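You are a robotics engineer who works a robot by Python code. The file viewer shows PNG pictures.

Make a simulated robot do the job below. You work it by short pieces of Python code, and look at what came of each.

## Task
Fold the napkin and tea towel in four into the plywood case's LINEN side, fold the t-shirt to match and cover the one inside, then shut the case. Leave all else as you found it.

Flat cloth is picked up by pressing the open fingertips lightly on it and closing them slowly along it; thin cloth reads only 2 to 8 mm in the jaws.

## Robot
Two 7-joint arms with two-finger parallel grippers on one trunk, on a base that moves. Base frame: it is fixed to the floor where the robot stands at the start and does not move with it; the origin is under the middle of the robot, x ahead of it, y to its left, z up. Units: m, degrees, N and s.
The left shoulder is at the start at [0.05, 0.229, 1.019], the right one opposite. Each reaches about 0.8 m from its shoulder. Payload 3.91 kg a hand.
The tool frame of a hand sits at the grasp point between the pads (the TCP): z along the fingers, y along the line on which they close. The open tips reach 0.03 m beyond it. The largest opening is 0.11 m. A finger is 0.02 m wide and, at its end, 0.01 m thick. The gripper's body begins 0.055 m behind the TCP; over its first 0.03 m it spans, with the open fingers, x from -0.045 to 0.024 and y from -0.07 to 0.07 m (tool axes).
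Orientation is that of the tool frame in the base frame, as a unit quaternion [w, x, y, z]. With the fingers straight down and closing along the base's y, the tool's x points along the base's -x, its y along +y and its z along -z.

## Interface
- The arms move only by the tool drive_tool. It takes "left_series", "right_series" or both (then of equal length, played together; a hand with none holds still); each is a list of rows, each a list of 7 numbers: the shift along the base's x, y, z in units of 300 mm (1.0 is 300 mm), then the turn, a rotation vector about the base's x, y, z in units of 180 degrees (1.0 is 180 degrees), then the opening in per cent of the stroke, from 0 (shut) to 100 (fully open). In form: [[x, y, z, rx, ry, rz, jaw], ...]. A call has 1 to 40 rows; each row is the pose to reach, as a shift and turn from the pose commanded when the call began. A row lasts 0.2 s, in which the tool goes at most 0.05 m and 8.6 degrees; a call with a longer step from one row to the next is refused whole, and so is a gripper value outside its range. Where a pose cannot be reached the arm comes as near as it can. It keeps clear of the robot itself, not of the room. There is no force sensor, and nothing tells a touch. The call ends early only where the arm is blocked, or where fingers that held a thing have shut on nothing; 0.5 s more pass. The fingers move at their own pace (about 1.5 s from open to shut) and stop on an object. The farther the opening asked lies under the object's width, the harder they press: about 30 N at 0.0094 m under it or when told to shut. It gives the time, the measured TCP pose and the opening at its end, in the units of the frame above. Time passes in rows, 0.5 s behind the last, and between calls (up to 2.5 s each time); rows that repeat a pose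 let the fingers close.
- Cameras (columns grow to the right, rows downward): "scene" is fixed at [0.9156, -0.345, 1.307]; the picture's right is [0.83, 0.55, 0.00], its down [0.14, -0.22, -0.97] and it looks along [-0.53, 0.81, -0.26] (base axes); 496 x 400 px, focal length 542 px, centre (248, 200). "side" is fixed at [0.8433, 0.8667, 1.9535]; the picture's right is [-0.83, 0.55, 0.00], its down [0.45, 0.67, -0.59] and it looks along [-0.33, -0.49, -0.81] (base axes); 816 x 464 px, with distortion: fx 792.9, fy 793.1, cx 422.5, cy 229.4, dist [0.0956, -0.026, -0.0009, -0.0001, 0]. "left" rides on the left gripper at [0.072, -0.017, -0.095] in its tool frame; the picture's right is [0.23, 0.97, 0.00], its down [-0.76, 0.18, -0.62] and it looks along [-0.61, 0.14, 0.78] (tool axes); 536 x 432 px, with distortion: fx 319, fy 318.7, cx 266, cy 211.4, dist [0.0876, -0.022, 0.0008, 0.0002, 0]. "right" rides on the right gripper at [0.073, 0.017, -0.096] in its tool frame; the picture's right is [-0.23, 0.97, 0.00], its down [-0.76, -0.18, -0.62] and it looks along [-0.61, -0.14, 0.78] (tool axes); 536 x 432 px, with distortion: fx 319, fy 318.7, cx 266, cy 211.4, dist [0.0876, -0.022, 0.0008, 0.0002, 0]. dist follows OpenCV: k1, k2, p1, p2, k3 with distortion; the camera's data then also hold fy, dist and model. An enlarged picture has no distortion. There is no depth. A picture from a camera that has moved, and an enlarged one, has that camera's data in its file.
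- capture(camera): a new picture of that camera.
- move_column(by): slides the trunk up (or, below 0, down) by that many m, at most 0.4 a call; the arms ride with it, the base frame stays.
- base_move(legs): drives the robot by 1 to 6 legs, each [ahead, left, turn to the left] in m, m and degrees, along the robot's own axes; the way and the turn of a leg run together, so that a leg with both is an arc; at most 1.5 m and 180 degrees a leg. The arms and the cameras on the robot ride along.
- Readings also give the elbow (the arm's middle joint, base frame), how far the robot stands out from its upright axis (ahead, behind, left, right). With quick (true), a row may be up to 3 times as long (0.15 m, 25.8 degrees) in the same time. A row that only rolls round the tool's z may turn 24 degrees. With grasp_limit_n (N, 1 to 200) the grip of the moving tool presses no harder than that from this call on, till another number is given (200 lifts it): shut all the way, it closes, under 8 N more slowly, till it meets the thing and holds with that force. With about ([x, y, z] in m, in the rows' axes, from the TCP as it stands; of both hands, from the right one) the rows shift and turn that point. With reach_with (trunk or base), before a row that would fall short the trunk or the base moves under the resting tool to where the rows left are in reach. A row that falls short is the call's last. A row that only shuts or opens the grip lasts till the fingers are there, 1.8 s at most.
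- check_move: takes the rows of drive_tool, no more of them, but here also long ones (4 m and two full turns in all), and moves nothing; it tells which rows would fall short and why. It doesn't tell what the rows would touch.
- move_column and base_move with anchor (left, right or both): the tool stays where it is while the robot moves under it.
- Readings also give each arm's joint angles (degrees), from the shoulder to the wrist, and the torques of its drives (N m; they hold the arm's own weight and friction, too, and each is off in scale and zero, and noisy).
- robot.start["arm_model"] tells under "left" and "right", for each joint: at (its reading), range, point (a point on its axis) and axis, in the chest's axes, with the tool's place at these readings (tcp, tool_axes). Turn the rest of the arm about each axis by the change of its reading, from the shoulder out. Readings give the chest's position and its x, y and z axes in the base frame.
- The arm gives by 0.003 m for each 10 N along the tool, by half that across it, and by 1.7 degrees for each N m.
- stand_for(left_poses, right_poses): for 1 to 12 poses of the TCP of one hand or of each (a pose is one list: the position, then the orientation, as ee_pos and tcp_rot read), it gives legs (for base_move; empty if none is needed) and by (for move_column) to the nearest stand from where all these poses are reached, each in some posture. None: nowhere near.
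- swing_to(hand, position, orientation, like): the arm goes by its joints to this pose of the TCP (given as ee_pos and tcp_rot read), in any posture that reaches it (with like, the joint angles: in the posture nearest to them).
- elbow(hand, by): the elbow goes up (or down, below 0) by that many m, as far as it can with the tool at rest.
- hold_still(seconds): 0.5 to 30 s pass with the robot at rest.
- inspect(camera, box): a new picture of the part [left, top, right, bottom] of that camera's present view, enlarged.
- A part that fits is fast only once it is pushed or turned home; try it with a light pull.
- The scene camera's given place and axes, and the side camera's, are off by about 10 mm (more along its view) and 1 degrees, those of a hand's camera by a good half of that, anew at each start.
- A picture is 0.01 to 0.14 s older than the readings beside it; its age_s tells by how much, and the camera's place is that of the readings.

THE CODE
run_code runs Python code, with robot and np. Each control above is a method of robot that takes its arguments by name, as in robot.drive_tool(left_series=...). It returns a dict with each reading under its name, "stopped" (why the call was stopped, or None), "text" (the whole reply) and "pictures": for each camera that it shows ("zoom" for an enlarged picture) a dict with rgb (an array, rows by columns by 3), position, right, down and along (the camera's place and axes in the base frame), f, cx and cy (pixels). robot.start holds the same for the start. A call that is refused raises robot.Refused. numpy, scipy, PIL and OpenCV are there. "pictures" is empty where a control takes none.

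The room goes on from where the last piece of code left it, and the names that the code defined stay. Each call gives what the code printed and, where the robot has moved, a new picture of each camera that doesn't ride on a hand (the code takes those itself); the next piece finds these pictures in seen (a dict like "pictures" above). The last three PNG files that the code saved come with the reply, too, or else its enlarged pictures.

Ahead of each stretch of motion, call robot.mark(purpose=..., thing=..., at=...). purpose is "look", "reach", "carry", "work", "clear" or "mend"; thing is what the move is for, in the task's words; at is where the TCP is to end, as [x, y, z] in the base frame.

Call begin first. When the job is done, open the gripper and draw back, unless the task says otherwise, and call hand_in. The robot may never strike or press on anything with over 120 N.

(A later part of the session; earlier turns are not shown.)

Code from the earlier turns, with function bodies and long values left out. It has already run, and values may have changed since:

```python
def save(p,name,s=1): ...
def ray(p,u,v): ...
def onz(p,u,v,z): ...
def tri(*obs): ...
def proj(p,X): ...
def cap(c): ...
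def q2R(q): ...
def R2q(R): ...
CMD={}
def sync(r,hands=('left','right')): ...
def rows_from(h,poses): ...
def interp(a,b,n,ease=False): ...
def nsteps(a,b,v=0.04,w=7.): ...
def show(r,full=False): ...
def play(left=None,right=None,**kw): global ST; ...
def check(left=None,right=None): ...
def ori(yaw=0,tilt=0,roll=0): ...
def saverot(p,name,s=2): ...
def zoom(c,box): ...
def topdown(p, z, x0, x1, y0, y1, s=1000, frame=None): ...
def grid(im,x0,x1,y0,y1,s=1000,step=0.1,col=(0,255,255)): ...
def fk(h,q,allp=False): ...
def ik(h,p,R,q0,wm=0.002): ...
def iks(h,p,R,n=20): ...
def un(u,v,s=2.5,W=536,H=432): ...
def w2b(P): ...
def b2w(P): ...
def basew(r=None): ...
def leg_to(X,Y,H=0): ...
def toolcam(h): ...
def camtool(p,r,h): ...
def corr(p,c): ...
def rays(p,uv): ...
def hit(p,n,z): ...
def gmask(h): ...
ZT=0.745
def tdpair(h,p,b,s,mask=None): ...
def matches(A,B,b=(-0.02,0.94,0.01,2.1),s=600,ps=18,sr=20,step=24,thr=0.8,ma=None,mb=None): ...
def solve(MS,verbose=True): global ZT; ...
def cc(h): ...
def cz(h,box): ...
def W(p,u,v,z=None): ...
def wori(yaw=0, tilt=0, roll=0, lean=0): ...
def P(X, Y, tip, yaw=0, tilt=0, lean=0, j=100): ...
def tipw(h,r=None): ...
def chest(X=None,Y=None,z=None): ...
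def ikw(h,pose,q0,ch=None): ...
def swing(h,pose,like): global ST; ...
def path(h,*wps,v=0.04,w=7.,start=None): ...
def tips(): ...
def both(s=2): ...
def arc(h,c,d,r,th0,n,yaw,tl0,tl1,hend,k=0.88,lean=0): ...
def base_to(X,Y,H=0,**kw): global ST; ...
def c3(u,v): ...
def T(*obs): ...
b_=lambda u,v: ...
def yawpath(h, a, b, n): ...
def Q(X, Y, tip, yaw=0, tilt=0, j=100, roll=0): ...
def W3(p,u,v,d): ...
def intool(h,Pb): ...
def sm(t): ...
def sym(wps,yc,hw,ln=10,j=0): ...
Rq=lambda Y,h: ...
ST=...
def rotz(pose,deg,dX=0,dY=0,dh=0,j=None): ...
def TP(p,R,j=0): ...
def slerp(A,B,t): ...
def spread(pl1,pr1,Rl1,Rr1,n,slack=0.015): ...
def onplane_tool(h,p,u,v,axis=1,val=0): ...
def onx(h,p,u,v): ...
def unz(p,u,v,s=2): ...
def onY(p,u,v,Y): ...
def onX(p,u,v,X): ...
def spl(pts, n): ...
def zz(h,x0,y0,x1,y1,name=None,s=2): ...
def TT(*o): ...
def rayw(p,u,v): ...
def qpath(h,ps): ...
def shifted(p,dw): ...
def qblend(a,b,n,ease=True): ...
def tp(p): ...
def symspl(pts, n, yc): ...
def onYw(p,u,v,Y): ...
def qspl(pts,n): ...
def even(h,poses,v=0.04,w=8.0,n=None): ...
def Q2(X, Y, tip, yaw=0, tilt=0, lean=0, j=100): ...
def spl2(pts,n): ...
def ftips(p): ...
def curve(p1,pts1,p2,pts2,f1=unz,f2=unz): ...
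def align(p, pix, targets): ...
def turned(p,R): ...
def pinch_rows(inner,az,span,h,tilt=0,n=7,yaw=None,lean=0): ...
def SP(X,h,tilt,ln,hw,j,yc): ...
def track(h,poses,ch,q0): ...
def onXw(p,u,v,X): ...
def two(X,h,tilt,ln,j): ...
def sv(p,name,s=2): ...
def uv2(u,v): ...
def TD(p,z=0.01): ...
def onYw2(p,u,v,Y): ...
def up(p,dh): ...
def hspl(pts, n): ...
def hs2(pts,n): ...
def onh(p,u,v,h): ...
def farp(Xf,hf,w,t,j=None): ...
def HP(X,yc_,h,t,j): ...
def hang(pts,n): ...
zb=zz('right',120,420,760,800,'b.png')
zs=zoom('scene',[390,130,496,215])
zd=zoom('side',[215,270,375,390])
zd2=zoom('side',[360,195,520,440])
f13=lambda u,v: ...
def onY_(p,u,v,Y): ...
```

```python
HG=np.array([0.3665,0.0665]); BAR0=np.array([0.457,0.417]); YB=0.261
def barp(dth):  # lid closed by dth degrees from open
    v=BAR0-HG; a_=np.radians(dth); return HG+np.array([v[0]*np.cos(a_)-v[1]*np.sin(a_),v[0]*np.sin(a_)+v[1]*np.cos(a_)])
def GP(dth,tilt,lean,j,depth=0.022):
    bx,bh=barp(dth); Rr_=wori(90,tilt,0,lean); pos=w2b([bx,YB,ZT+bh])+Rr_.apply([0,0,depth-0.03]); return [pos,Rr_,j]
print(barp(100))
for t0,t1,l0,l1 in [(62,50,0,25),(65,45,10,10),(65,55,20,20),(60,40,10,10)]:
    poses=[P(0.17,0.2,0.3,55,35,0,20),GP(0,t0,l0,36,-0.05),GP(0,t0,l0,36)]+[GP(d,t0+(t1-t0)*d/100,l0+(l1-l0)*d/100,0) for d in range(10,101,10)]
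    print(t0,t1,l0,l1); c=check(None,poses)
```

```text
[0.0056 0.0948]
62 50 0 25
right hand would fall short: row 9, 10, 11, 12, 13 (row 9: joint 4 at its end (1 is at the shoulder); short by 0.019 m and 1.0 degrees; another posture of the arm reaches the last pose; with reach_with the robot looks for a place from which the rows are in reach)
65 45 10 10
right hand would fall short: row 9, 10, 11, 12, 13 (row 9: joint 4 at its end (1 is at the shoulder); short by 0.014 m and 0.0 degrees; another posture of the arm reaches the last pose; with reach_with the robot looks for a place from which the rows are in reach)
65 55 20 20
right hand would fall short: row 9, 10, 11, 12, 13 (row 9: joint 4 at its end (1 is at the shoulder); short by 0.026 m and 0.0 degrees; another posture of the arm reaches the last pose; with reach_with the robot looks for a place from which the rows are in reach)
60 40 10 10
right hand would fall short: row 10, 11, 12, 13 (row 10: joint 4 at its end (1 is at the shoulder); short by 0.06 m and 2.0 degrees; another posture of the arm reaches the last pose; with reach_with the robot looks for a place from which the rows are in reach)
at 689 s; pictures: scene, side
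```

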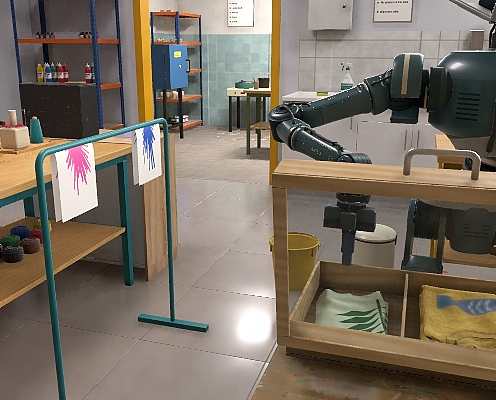

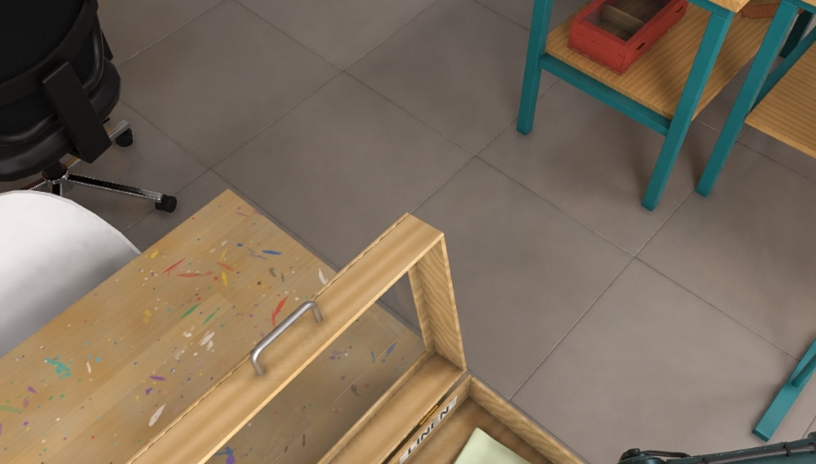

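```python
def GPh(hand,dth,tilt,lean,j,depth=0.022):
    bx,bh=barp(dth); Rr_=wori(90 if hand=='right' else -90,tilt,0,lean); pos=w2b([bx,YB,ZT+bh])+Rr_.apply([0,0,depth-0.03]); return [pos,Rr_,j]
for t0,t1,l0,l1 in [(70,55,-25,-25),(72,50,-25,-15),(70,60,-25,-40),(75,70,-25,-50),(70,45,-25,-30)]:
    poses=[P(0.25,0.37,0.35,-90,45,-20,20),GPh('left',0,t0,l0,36,-0.05),GPh('left',0,t0,l0,36)]+[GPh('left',d,t0+(t1-t0)*d/100,l0+(l1-l0)*d/100,0) for d in range(10,101,10)]
    print('L',t0,t1,l0,l1); c=check(poses,[P(0.0,0.0,0.2,0,6,0,0)]*len(poses))
for t0,t1,l0,l1 in [(62,20,0,0),(62,35,0,-25),(62,45,0,-35),(62,50,10,60)]:
    poses=[P(0.17,0.2,0.3,55,35,0,20),GP(0,t0,l0,36,-0.05),GP(0,t0,l0,36)]+[GP(d,t0+(t1-t0)*min(1,d/80),l0+(l1-l0)*min(1,d/70),0) for d in range(10,101,10)]
    print('R',t0,t1,l0,l1); c=check([P(0.0,0.72,0.22,-90,12,-12,20)]*len(poses),poses)
```

```text
L 70 55 -25 -25
left hand would fall short: row 3 (row 3: joint 2 at its end (1 is at the shoulder); short by 0.005 m and 0.0 degrees; another posture of the arm reaches the last pose; with reach_with the robot looks for a place from which the rows are in reach)
L 72 50 -25 -15
left hand would fall short: row 3 (row 3: the arm is stretched; short by 0.005 m and 0.0 degrees; another posture of the arm reaches the last pose; with reach_with the robot looks for a place from which the rows are in reach)
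L 70 60 -25 -40
left hand would fall short: row 3 (row 3: joint 2 at its end (1 is at the shoulder); short by 0.005 m and 0.0 degrees; another posture of the arm reaches the last pose; with reach_with the robot looks for a place from which the rows are in reach)
L 75 70 -25 -50
every row is in reach
L 70 45 -25 -30
left hand would fall short: row 3 (row 3: joint 2 at its end (1 is at the shoulder); short by 0.005 m and 0.0 degrees; another posture of the arm reaches the last pose; with reach_with the robot looks for a place from which the rows are in reach)
R 62 20 0 0
every row is in reach
R 62 35 0 -25
every row is in reach
R 62 45 0 -35
every row is in reach
R 62 50 10 60
every row is in reach
at 689 s; pictures: scene, side
```

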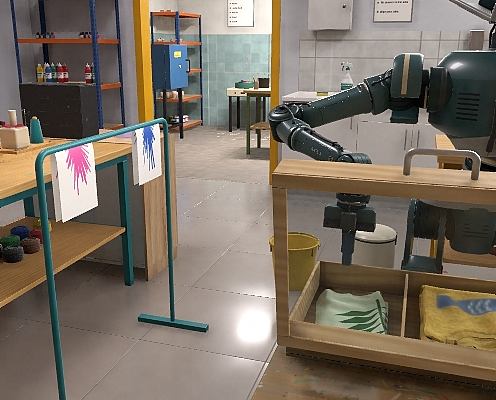

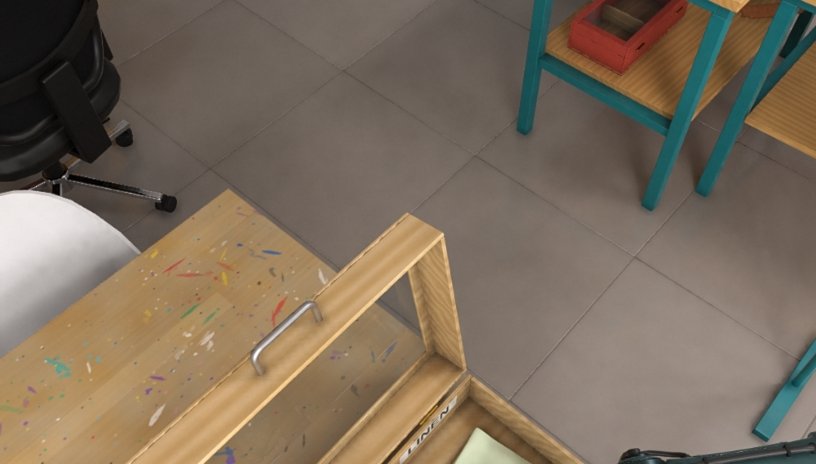

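```python
poses=[P(0.17,0.2,0.3,55,35,0,20),GP(0,62,0,36,-0.05),GP(0,62,0,36)]+[GP(d,62+(33-62)*min(1,d/80),-20*min(1,d/70),0) for d in range(10,101,10)]
c=check([P(0.0,0.70,0.22,-90,8,-12,100)]*len(poses),poses)
pre=GP(0,62,0,36,-0.04); tp_=b2w(pre[0]+pre[1].apply([0,0,0.03]))-[0,0,ZT]; print(tp_)
R=spl([(0.09,0.10,0.085,0,6,0,0),(0.11,0.13,0.19,22,18,0,10),(0.19,0.2,0.33,56,40,0,24),(0.31,0.25,0.435,83,57,0,36),(tp_[0],YB,tp_[2],90,62,0,36)],24)
R=even('right',R); print(len(R))
L=spl([(0.15,0.427,0.1965,-90,12,-12,20),(0.08,0.55,0.23,-90,10,-12,60),(0.02,0.70,0.23,-90,8,-12,100)],12)
c=check(L+[L[-1]]*(len(R)-len(L)),R)
if 'every row' in c['text']:
    robot.mark(purpose='reach',thing="plywood case's lid handle",at=list(map(float,GP(0,62,0,36)[0])))
    r=play(L,R); tips()
    a,b=both(); B11=b
```

```text
every row is in reach
[0.4217 0.261  0.4358]
16
every row is in reach
t 692.4 stopped None base [0.6678, 1.1947, -74.4] chest z 1.2019
  left [1.0525, 0.9597, 1.0103] err [-0.0002 -0.0001  0.0001] rerr 0.3 w 0.11 q [67.3, 90.4, -69.2, 134.0, 91.9, -74.5, -47.8]
  right [0.7218, 0.4771, 1.2015] err [-0.0007  0.      0.0005] rerr 0.4 w 0.0377 q [91.2, 26.4, -75.0, 77.2, 39.1, -65.8, -35.0]
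tips L [0.0202 0.6999 0.2301] R [0.4214 0.2603 0.4361] torq [4.17, 2.6, 3.78, -0.54, -0.03, 0.16, 0.01] [11.06, 0.53, 9.28, 0.58, -0.79, 0.81, 0.09]
at 692 s; pictures: scene, side, a.png, b.png
```

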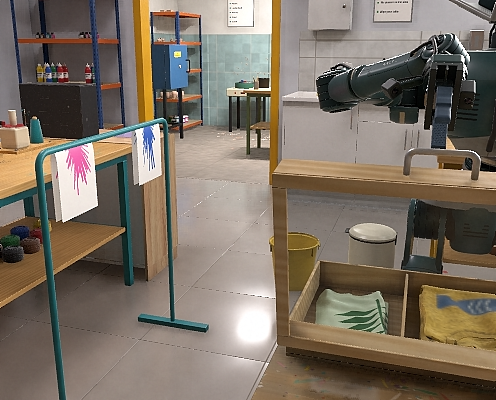

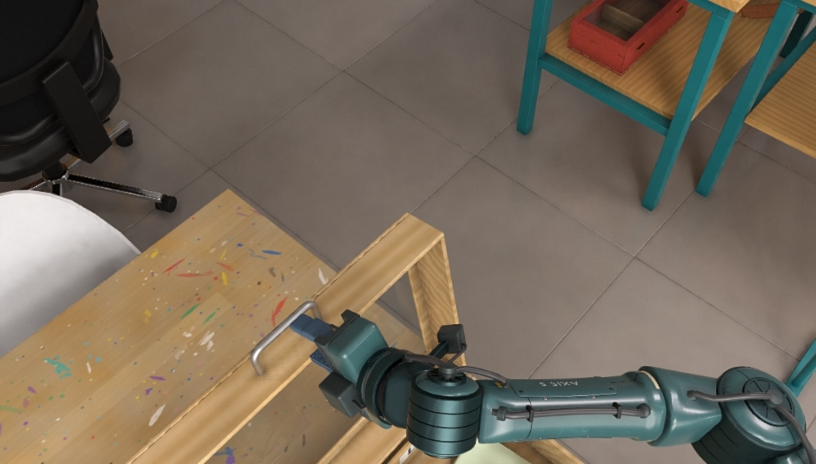

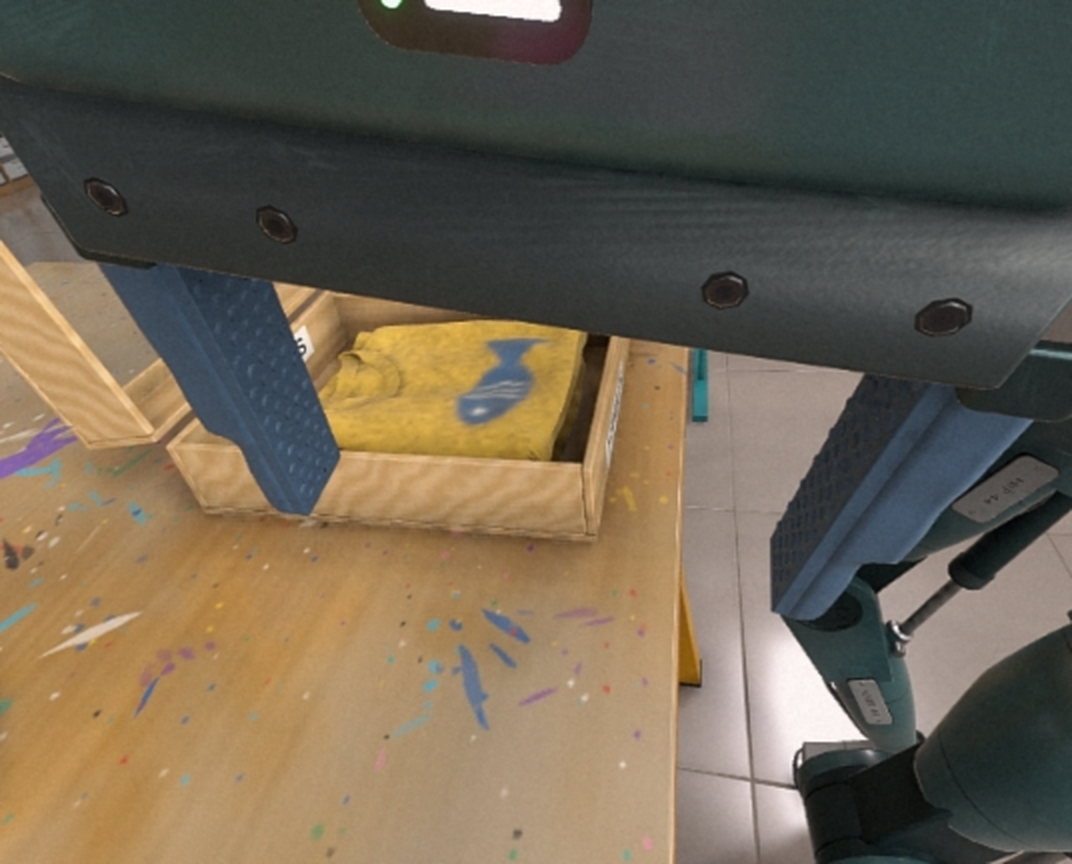

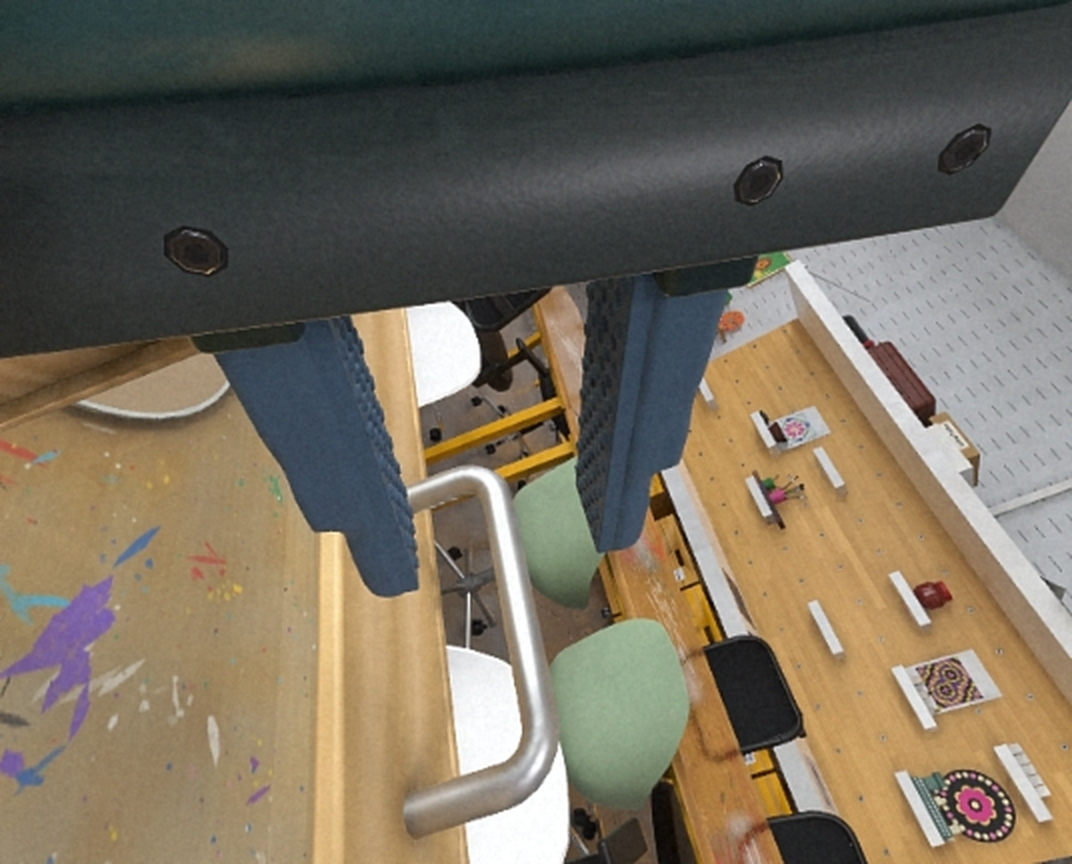

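```python
zh=zz('right',380,430,640,860,'b.png')
c1,d1=rayw(B11,*unz(B11,545,778)); c2,d2=rayw(B11,*unz(B11,488,470))
# points with the same X,h and 0.0895 apart in Y
A_=np.array([[d1[0],-d2[0]],[d1[2],-d2[2]],[-d1[1],d2[1]]]); s_=np.linalg.lstsq(A_,np.array([0,0,0.0895]),rcond=None)[0]
print(c1+d1*s_[0],c2+d2*s_[1])
for p in [(498,500),(520,620),(540,735)]: print(onXw(B11,*unz(B11,*p),0.457))
print('foot',[onY_(B11,*unz(B11,412,815),Y) for Y in (0.212,0.216,0.22)])
zd=zoom('side',[215,270,375,390]); sv(zd,'c.png',1.3)
print([ftips(CMD['right'])])
```

```text
[0.4578 0.2173 0.418 ] [0.4584 0.3068 0.4191]
[0.457  0.2933 0.421 ]
[0.457  0.2546 0.4201]
[0.457  0.226  0.4193]
foot [array([0.4236, 0.212 , 0.4058]), array([0.4402, 0.216 , 0.3936]), array([0.4569, 0.22  , 0.3814])]
[[array([0.41  , 0.261 , 0.4139]), array([0.4333, 0.261 , 0.4577])]]
at 692 s; pictures: b.png, c.png
```

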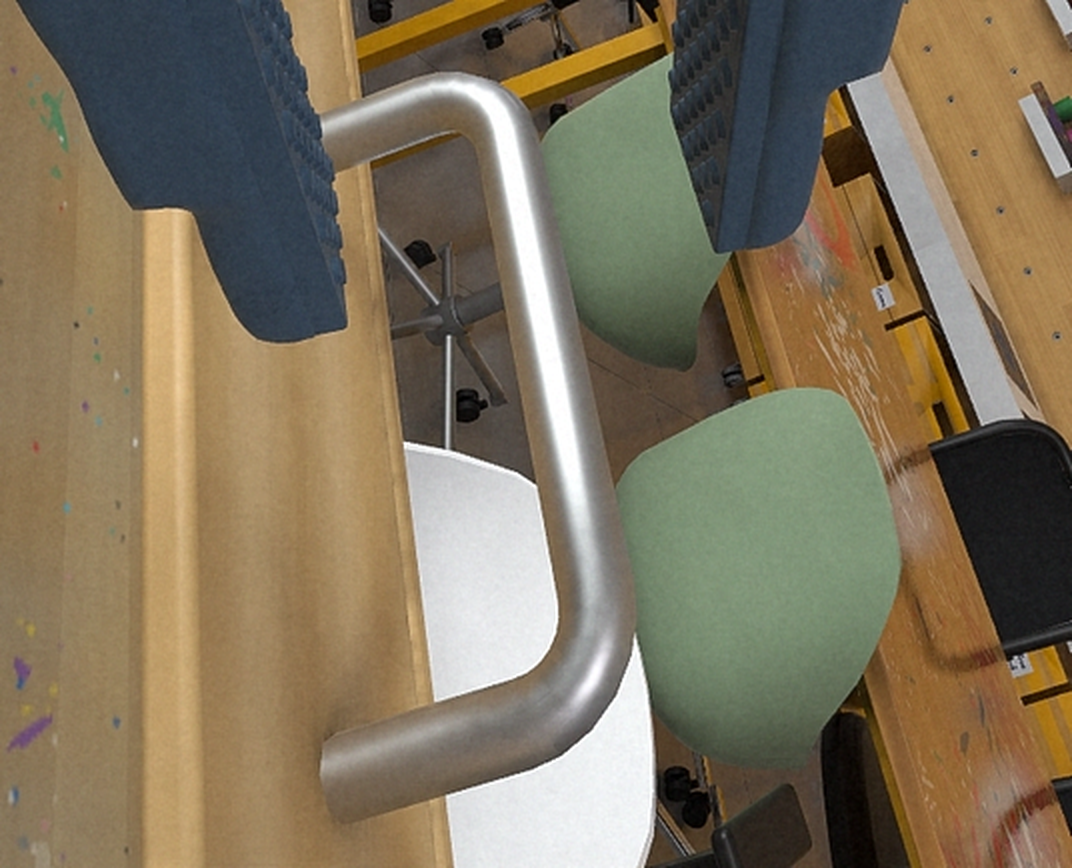

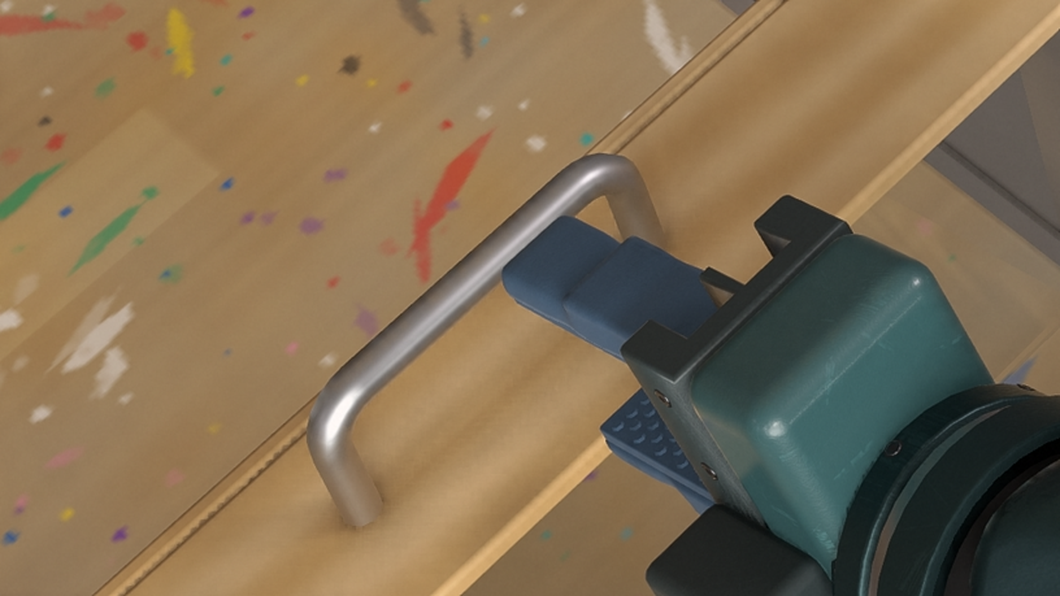

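```python
BAR0=np.array([0.458,0.4187])
R=[GP(0,62,0,j,d) for j,d in [(26,-0.026),(22,-0.012),(22,0.002),(22,0.014),(22,0.022),(0,0.022)]]
c=check(None,R)
if 'every row' in c['text']:
    r=play(None,R,grasp_limit_n=12); tips()
    b=cc('right'); saverot(b,'b.png',2)
    zs=zoom('scene',[390,110,496,195]); sv(zs,'a.png')
```

```text
every row is in reach
t 694.9 stopped None base [0.6678, 1.1947, -74.4] chest z 1.2019
  left [1.0528, 0.9596, 1.0102] err [ 0.0001 -0.0002 -0.    ] rerr 0.3 w 0.11 q [67.3, 90.4, -69.2, 134.0, 91.9, -74.5, -47.8]
  right [0.7362, 0.4232, 1.1732] err [-0.0009 -0.0001 -0.0004] rerr 0.3 w 0.0102 q [89.2, 18.6, -75.2, 58.7, 38.8, -55.3, -40.7]
tips L [0.0203 0.7002 0.23  ] R [0.4772 0.2601 0.4079] torq [4.51, 3.07, 3.7, -0.45, -0.05, 0.15, 0.03] [12.12, -0.2, 8.12, 0.76, -0.79, 0.8, -0.1]
at 695 s; pictures: scene, side, b.png, a.png
```

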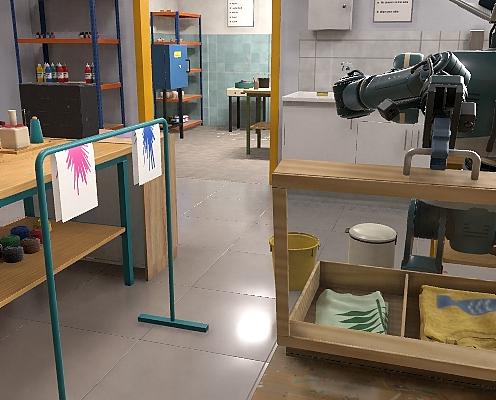

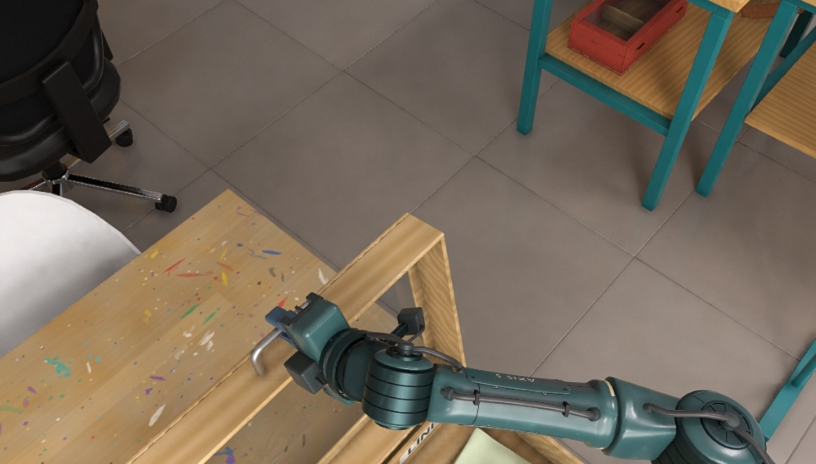

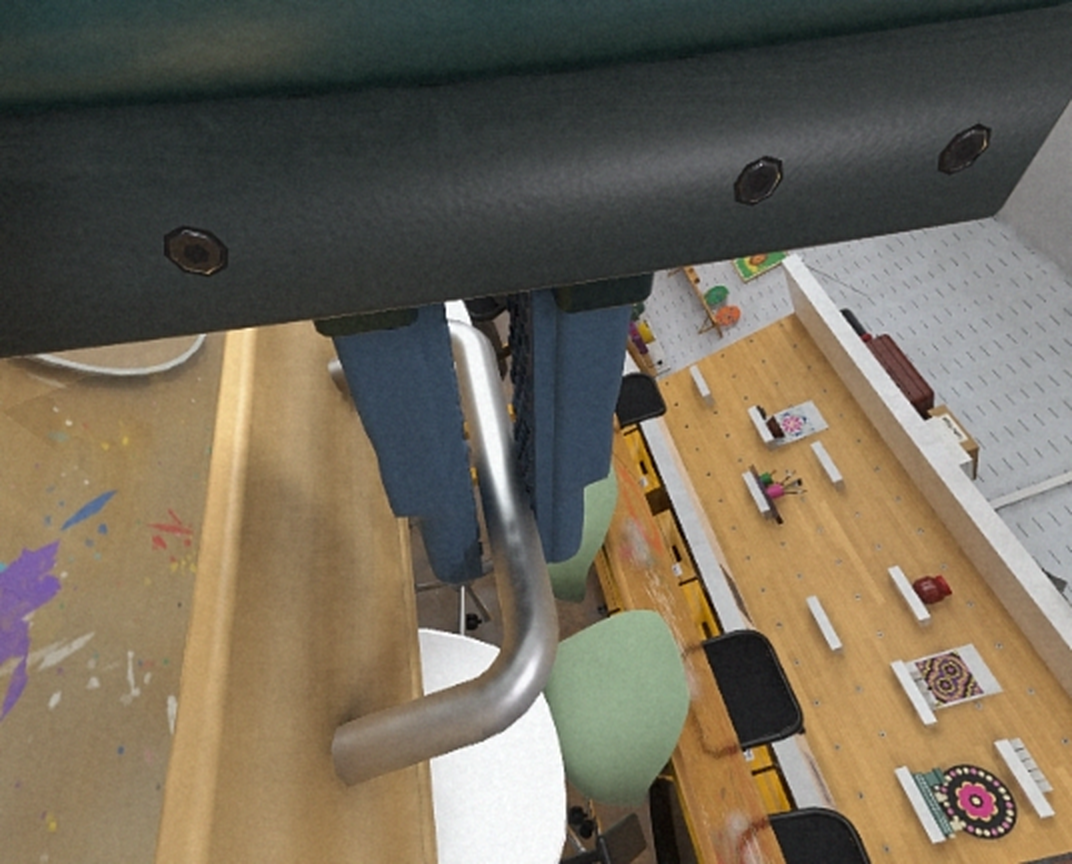

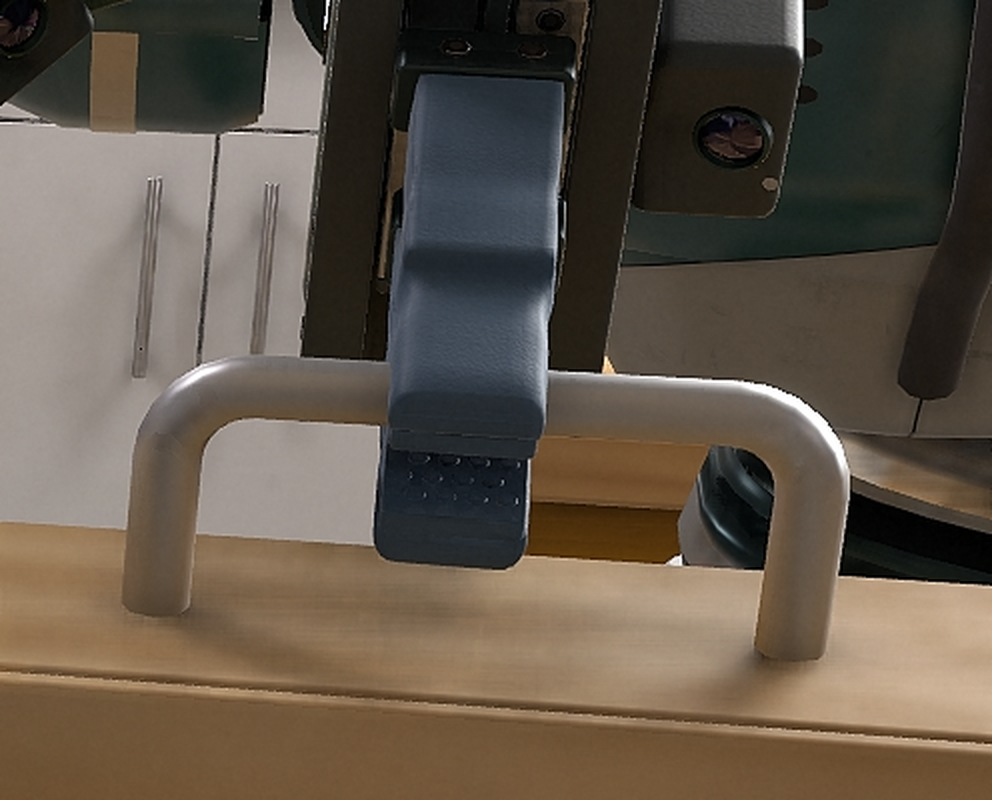

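```python
def ARC(d,j=0,depth=0.022): return GP(d,62+(33-62)*min(1,d/80),-20*min(1,d/70),j,depth)
ds1=[1,3,6,10,14,18,22,26,30,34,37,39]
ds2=[41,44,48,52,56,60,64,68,72,76,80,84,87.5,90.5,93,95]
c=check(None,[ARC(d) for d in ds1+ds2+[100]])
if 'every row' in c['text']:
    robot.mark(purpose='work',thing="plywood case's lid",at=list(map(float,ARC(100)[0])))
    r=play(None,[ARC(d) for d in ds1]); tips()
    b=cc('right'); saverot(b,'b.png',2)
```

```text
every row is in reach
t 697.8 stopped None base [0.6678, 1.1947, -74.4] chest z 1.2012
  left [1.0523, 0.9599, 1.0107] err [-0.0004  0.0001  0.0005] rerr 0.3 w 0.11 q [67.4, 90.4, -69.1, 134.0, 92.1, -74.6, -47.8]
  right [0.6729, 0.6575, 1.1548] err [-0.0026  0.0015  0.0006] rerr 0.6 w 0.0099 q [91.0, 34.3, -76.1, 115.4, 46.5, -103.5, -14.6]
tips L [0.0199 0.6997 0.2305] R [0.23   0.2546 0.384 ] torq [4.18, 3.02, 3.82, -0.32, -0.1, 0.2, 0.04] [8.38, -1.23, 7.88, -0.59, -0.32, 0.83, -0.21]
at 698 s; pictures: scene, side, b.png
```

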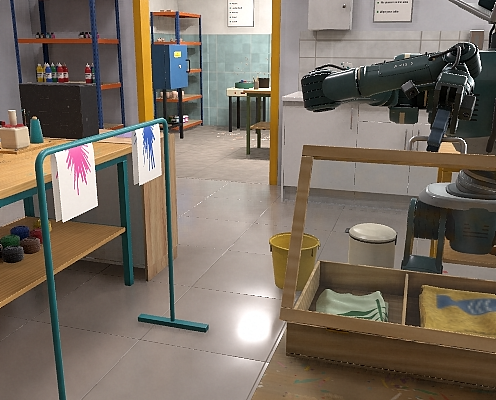

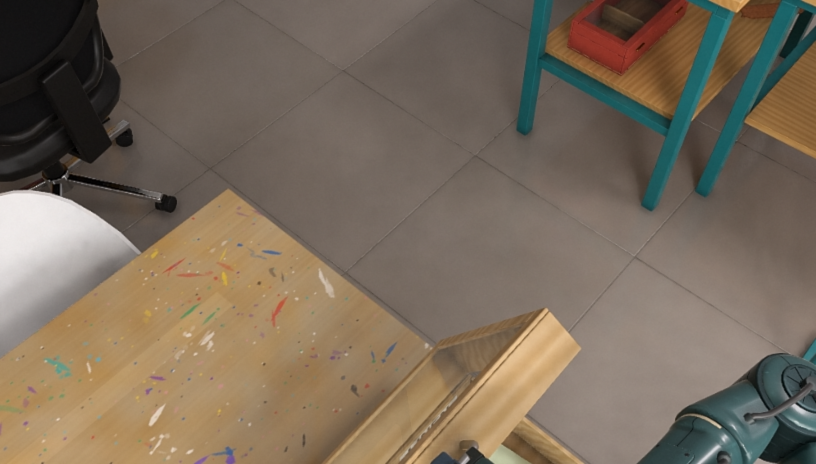

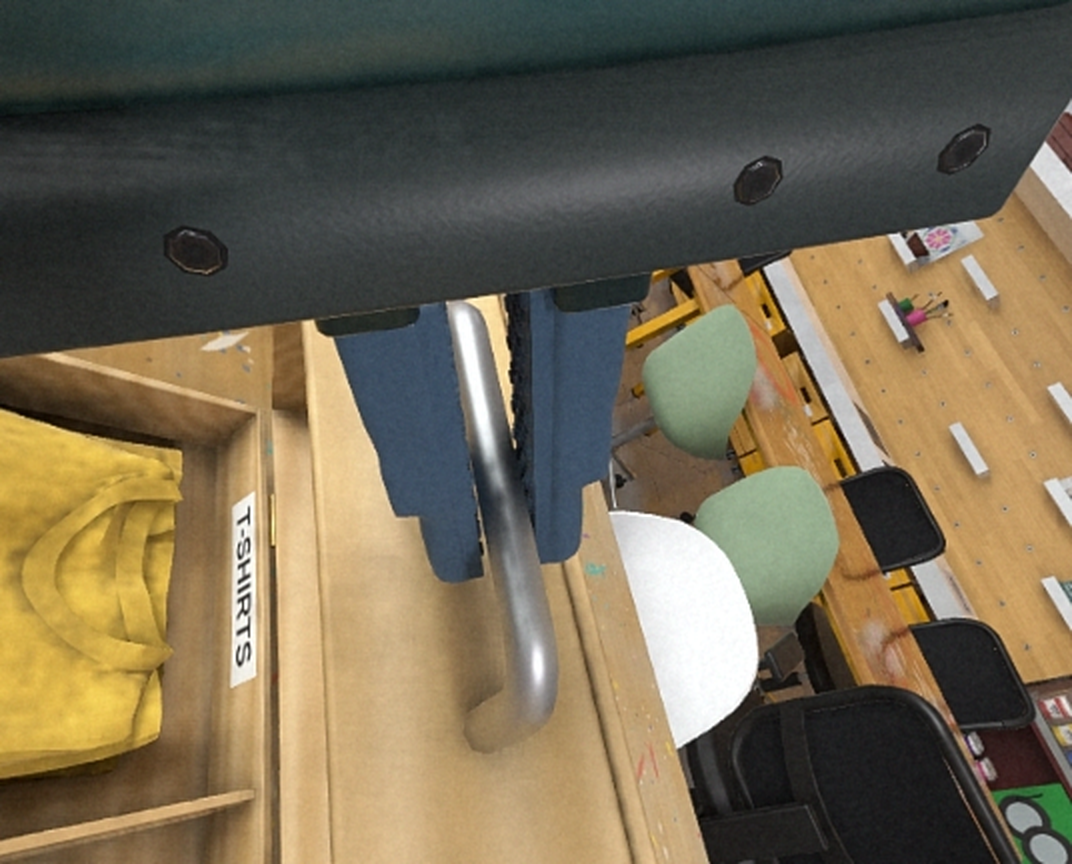

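```python
r=play(None,[ARC(d) for d in ds2]); tips()
a,b=both()
```

```text
t 701.5 stopped None base [0.6678, 1.1946, -74.4] chest z 1.2015
  left [1.0526, 0.9595, 1.0102] err [-0.0001 -0.0003 -0.    ] rerr 0.3 w 0.11 q [67.4, 90.4, -69.2, 134.0, 92.0, -74.6, -47.8]
  right [0.6202, 0.8555, 0.8827] err [-0.0022 -0.0002 -0.0017] rerr 0.2 w 0.0099 q [88.3, 14.6, -130.1, 132.2, 46.8, -98.8, 44.3]
tips L [0.0204 0.6999 0.23  ] R [0.0185 0.2511 0.1079] torq [4.44, 2.98, 3.79, -0.21, -0.03, 0.2, 0.0] [8.0, -0.81, 8.43, 1.52, -0.67, -0.62, 0.13]
at 701 s; pictures: scene, side, a.png, b.png
```

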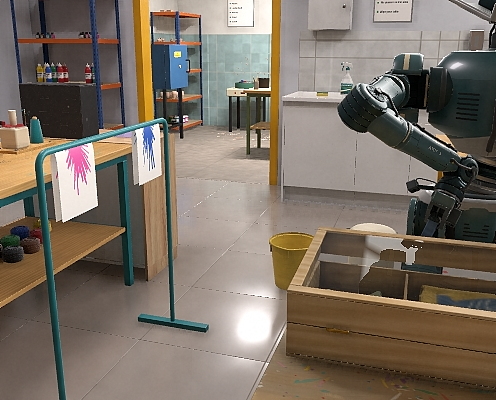

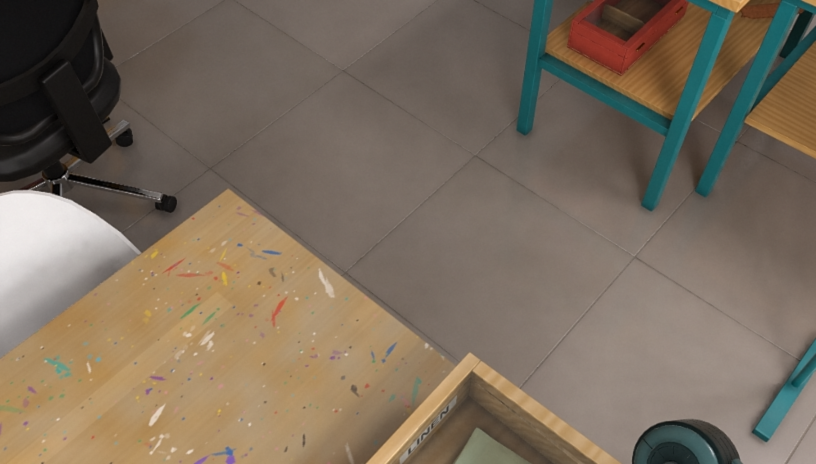

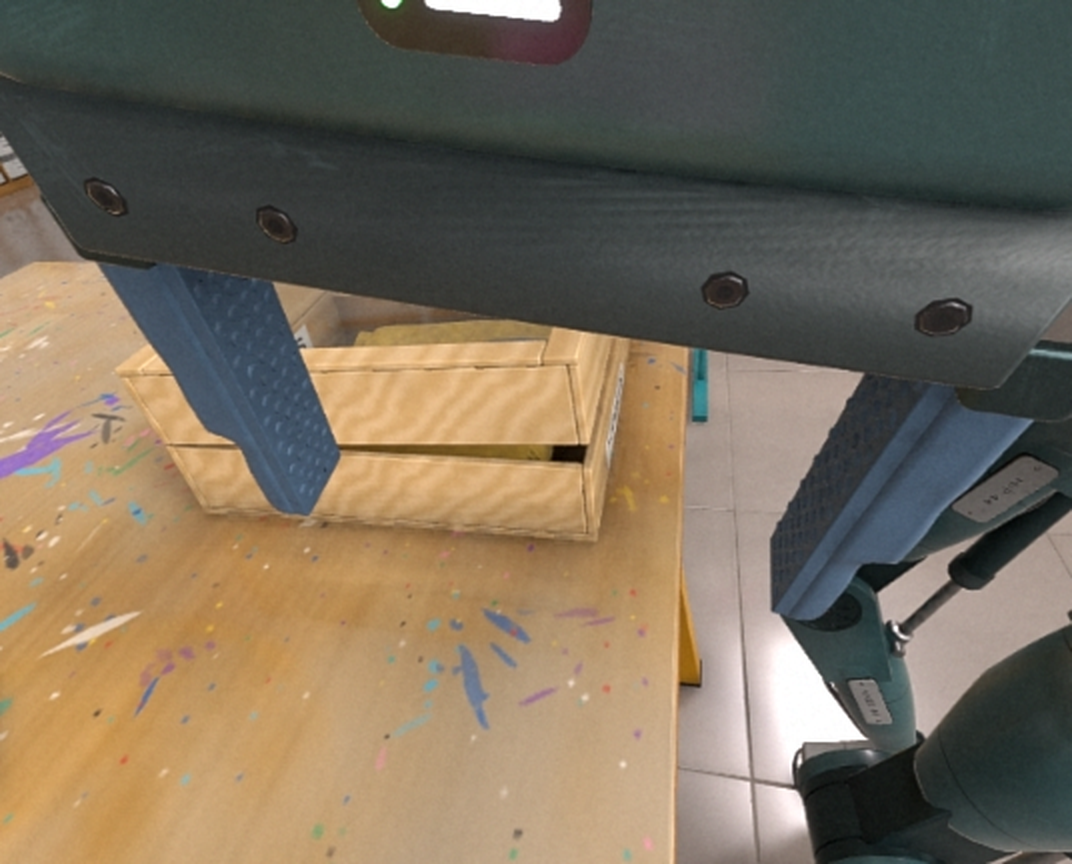

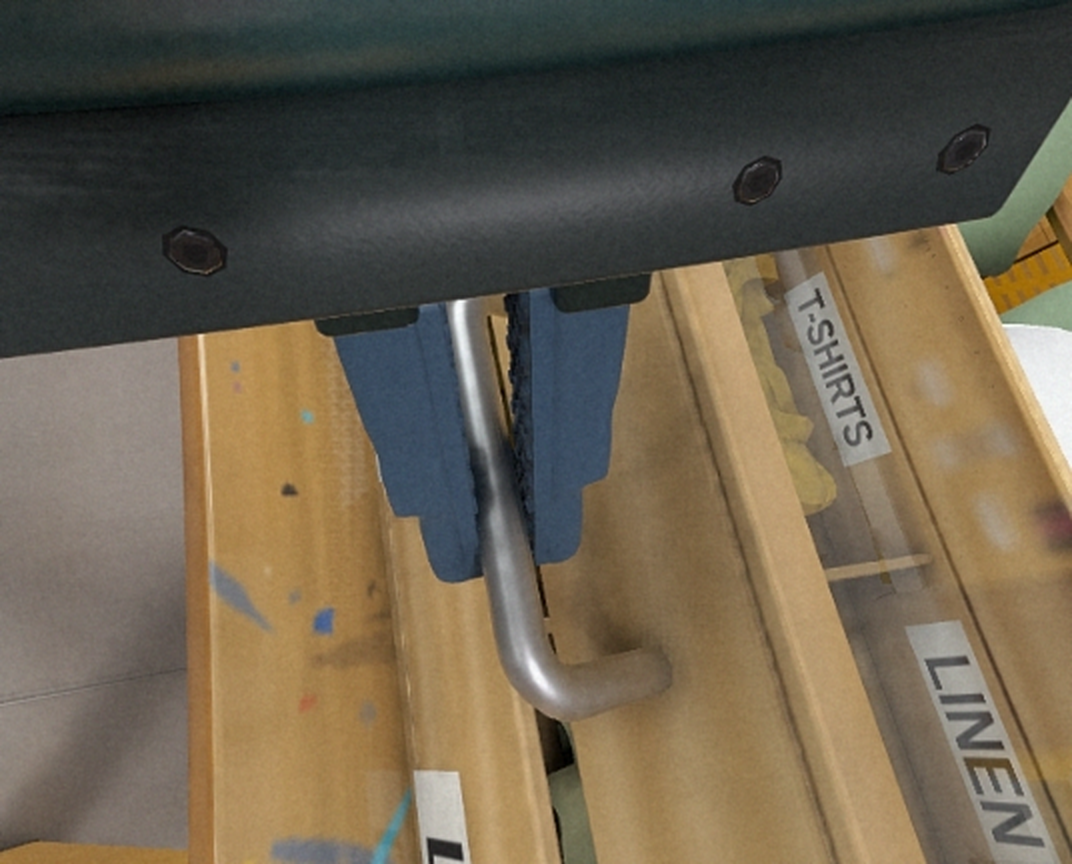

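```python
zg=zz('left',440,370,640,530,'a.png')
for p in [(578,445),(583,463),(340,443),(340,450)]: print(onY_(a,*unz(a,*p),0.503))
```

```text
[0.0527 0.503  0.0933]
[0.0504 0.503  0.0788]
[0.2201 0.503  0.0817]
[0.2222 0.503  0.0752]
at 701 s; pictures: a.png
```

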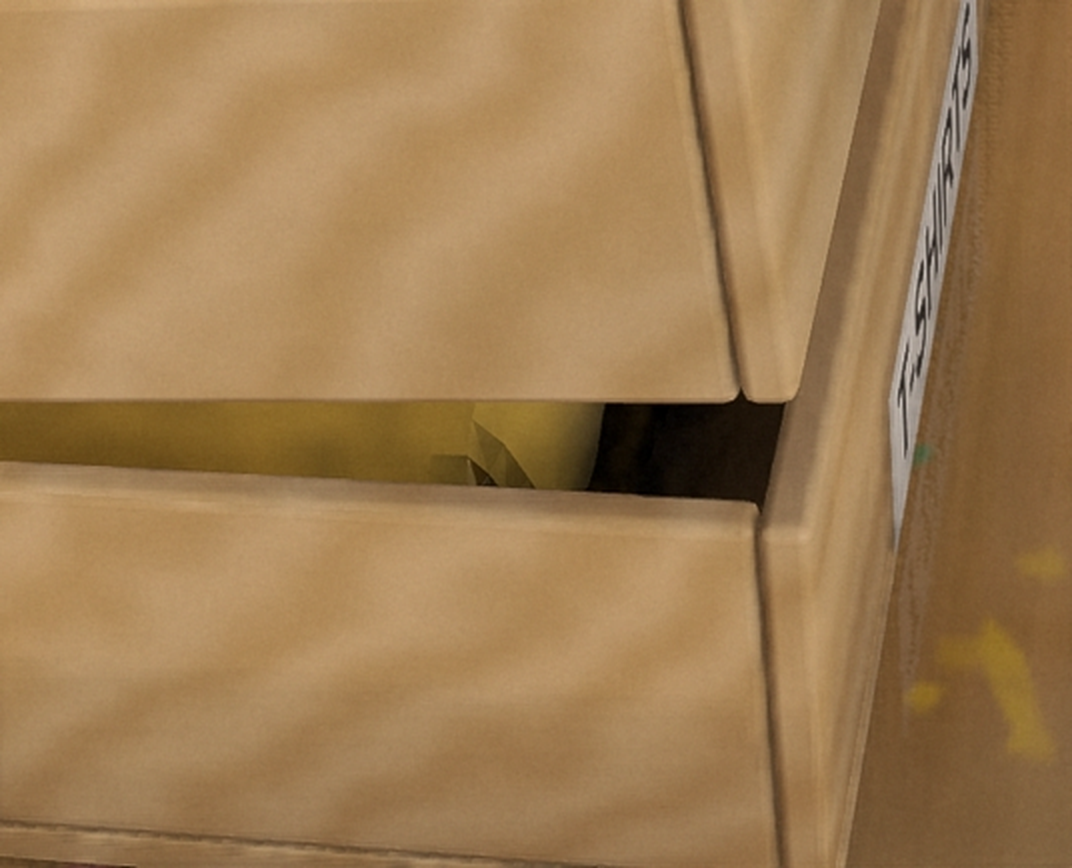

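```python
print(onY_(zg,*unz(zg,795,400),0.5),onY_(zg,*unz(zg,803,535),0.5))
r=play(None,[ARC(d) for d in (96.2,97.3,98.1,98.7,99.1)]); tips()
a,b=both()
zg=zz('left',440,370,640,530,'c.png')
```

```text
[0.047  0.5    0.0927] [0.0471 0.5    0.0719]
t 702.7 stopped None base [0.6678, 1.1946, -74.4] chest z 1.2018
  left [1.0524, 0.9597, 1.0105] err [-0.0003 -0.0001  0.0003] rerr 0.3 w 0.11 q [67.4, 90.4, -69.2, 134.0, 91.9, -74.5, -47.8]
  right [0.6194, 0.8584, 0.8619] err [-0.0022 -0.0006  0.0033] rerr 0.4 w 0.0099 q [85.2, 13.6, -132.2, 129.7, 43.7, -98.3, 45.3]
tips L [0.0201 0.6998 0.2303] R [0.0156 0.2512 0.0872] torq [4.09, 2.98, 3.63, -0.49, -0.13, 0.23, 0.01] [4.29, -2.32, 5.22, 1.52, -0.47, 2.0, 0.22]
at 703 s; pictures: scene, side, a.png, b.png, c.png
```

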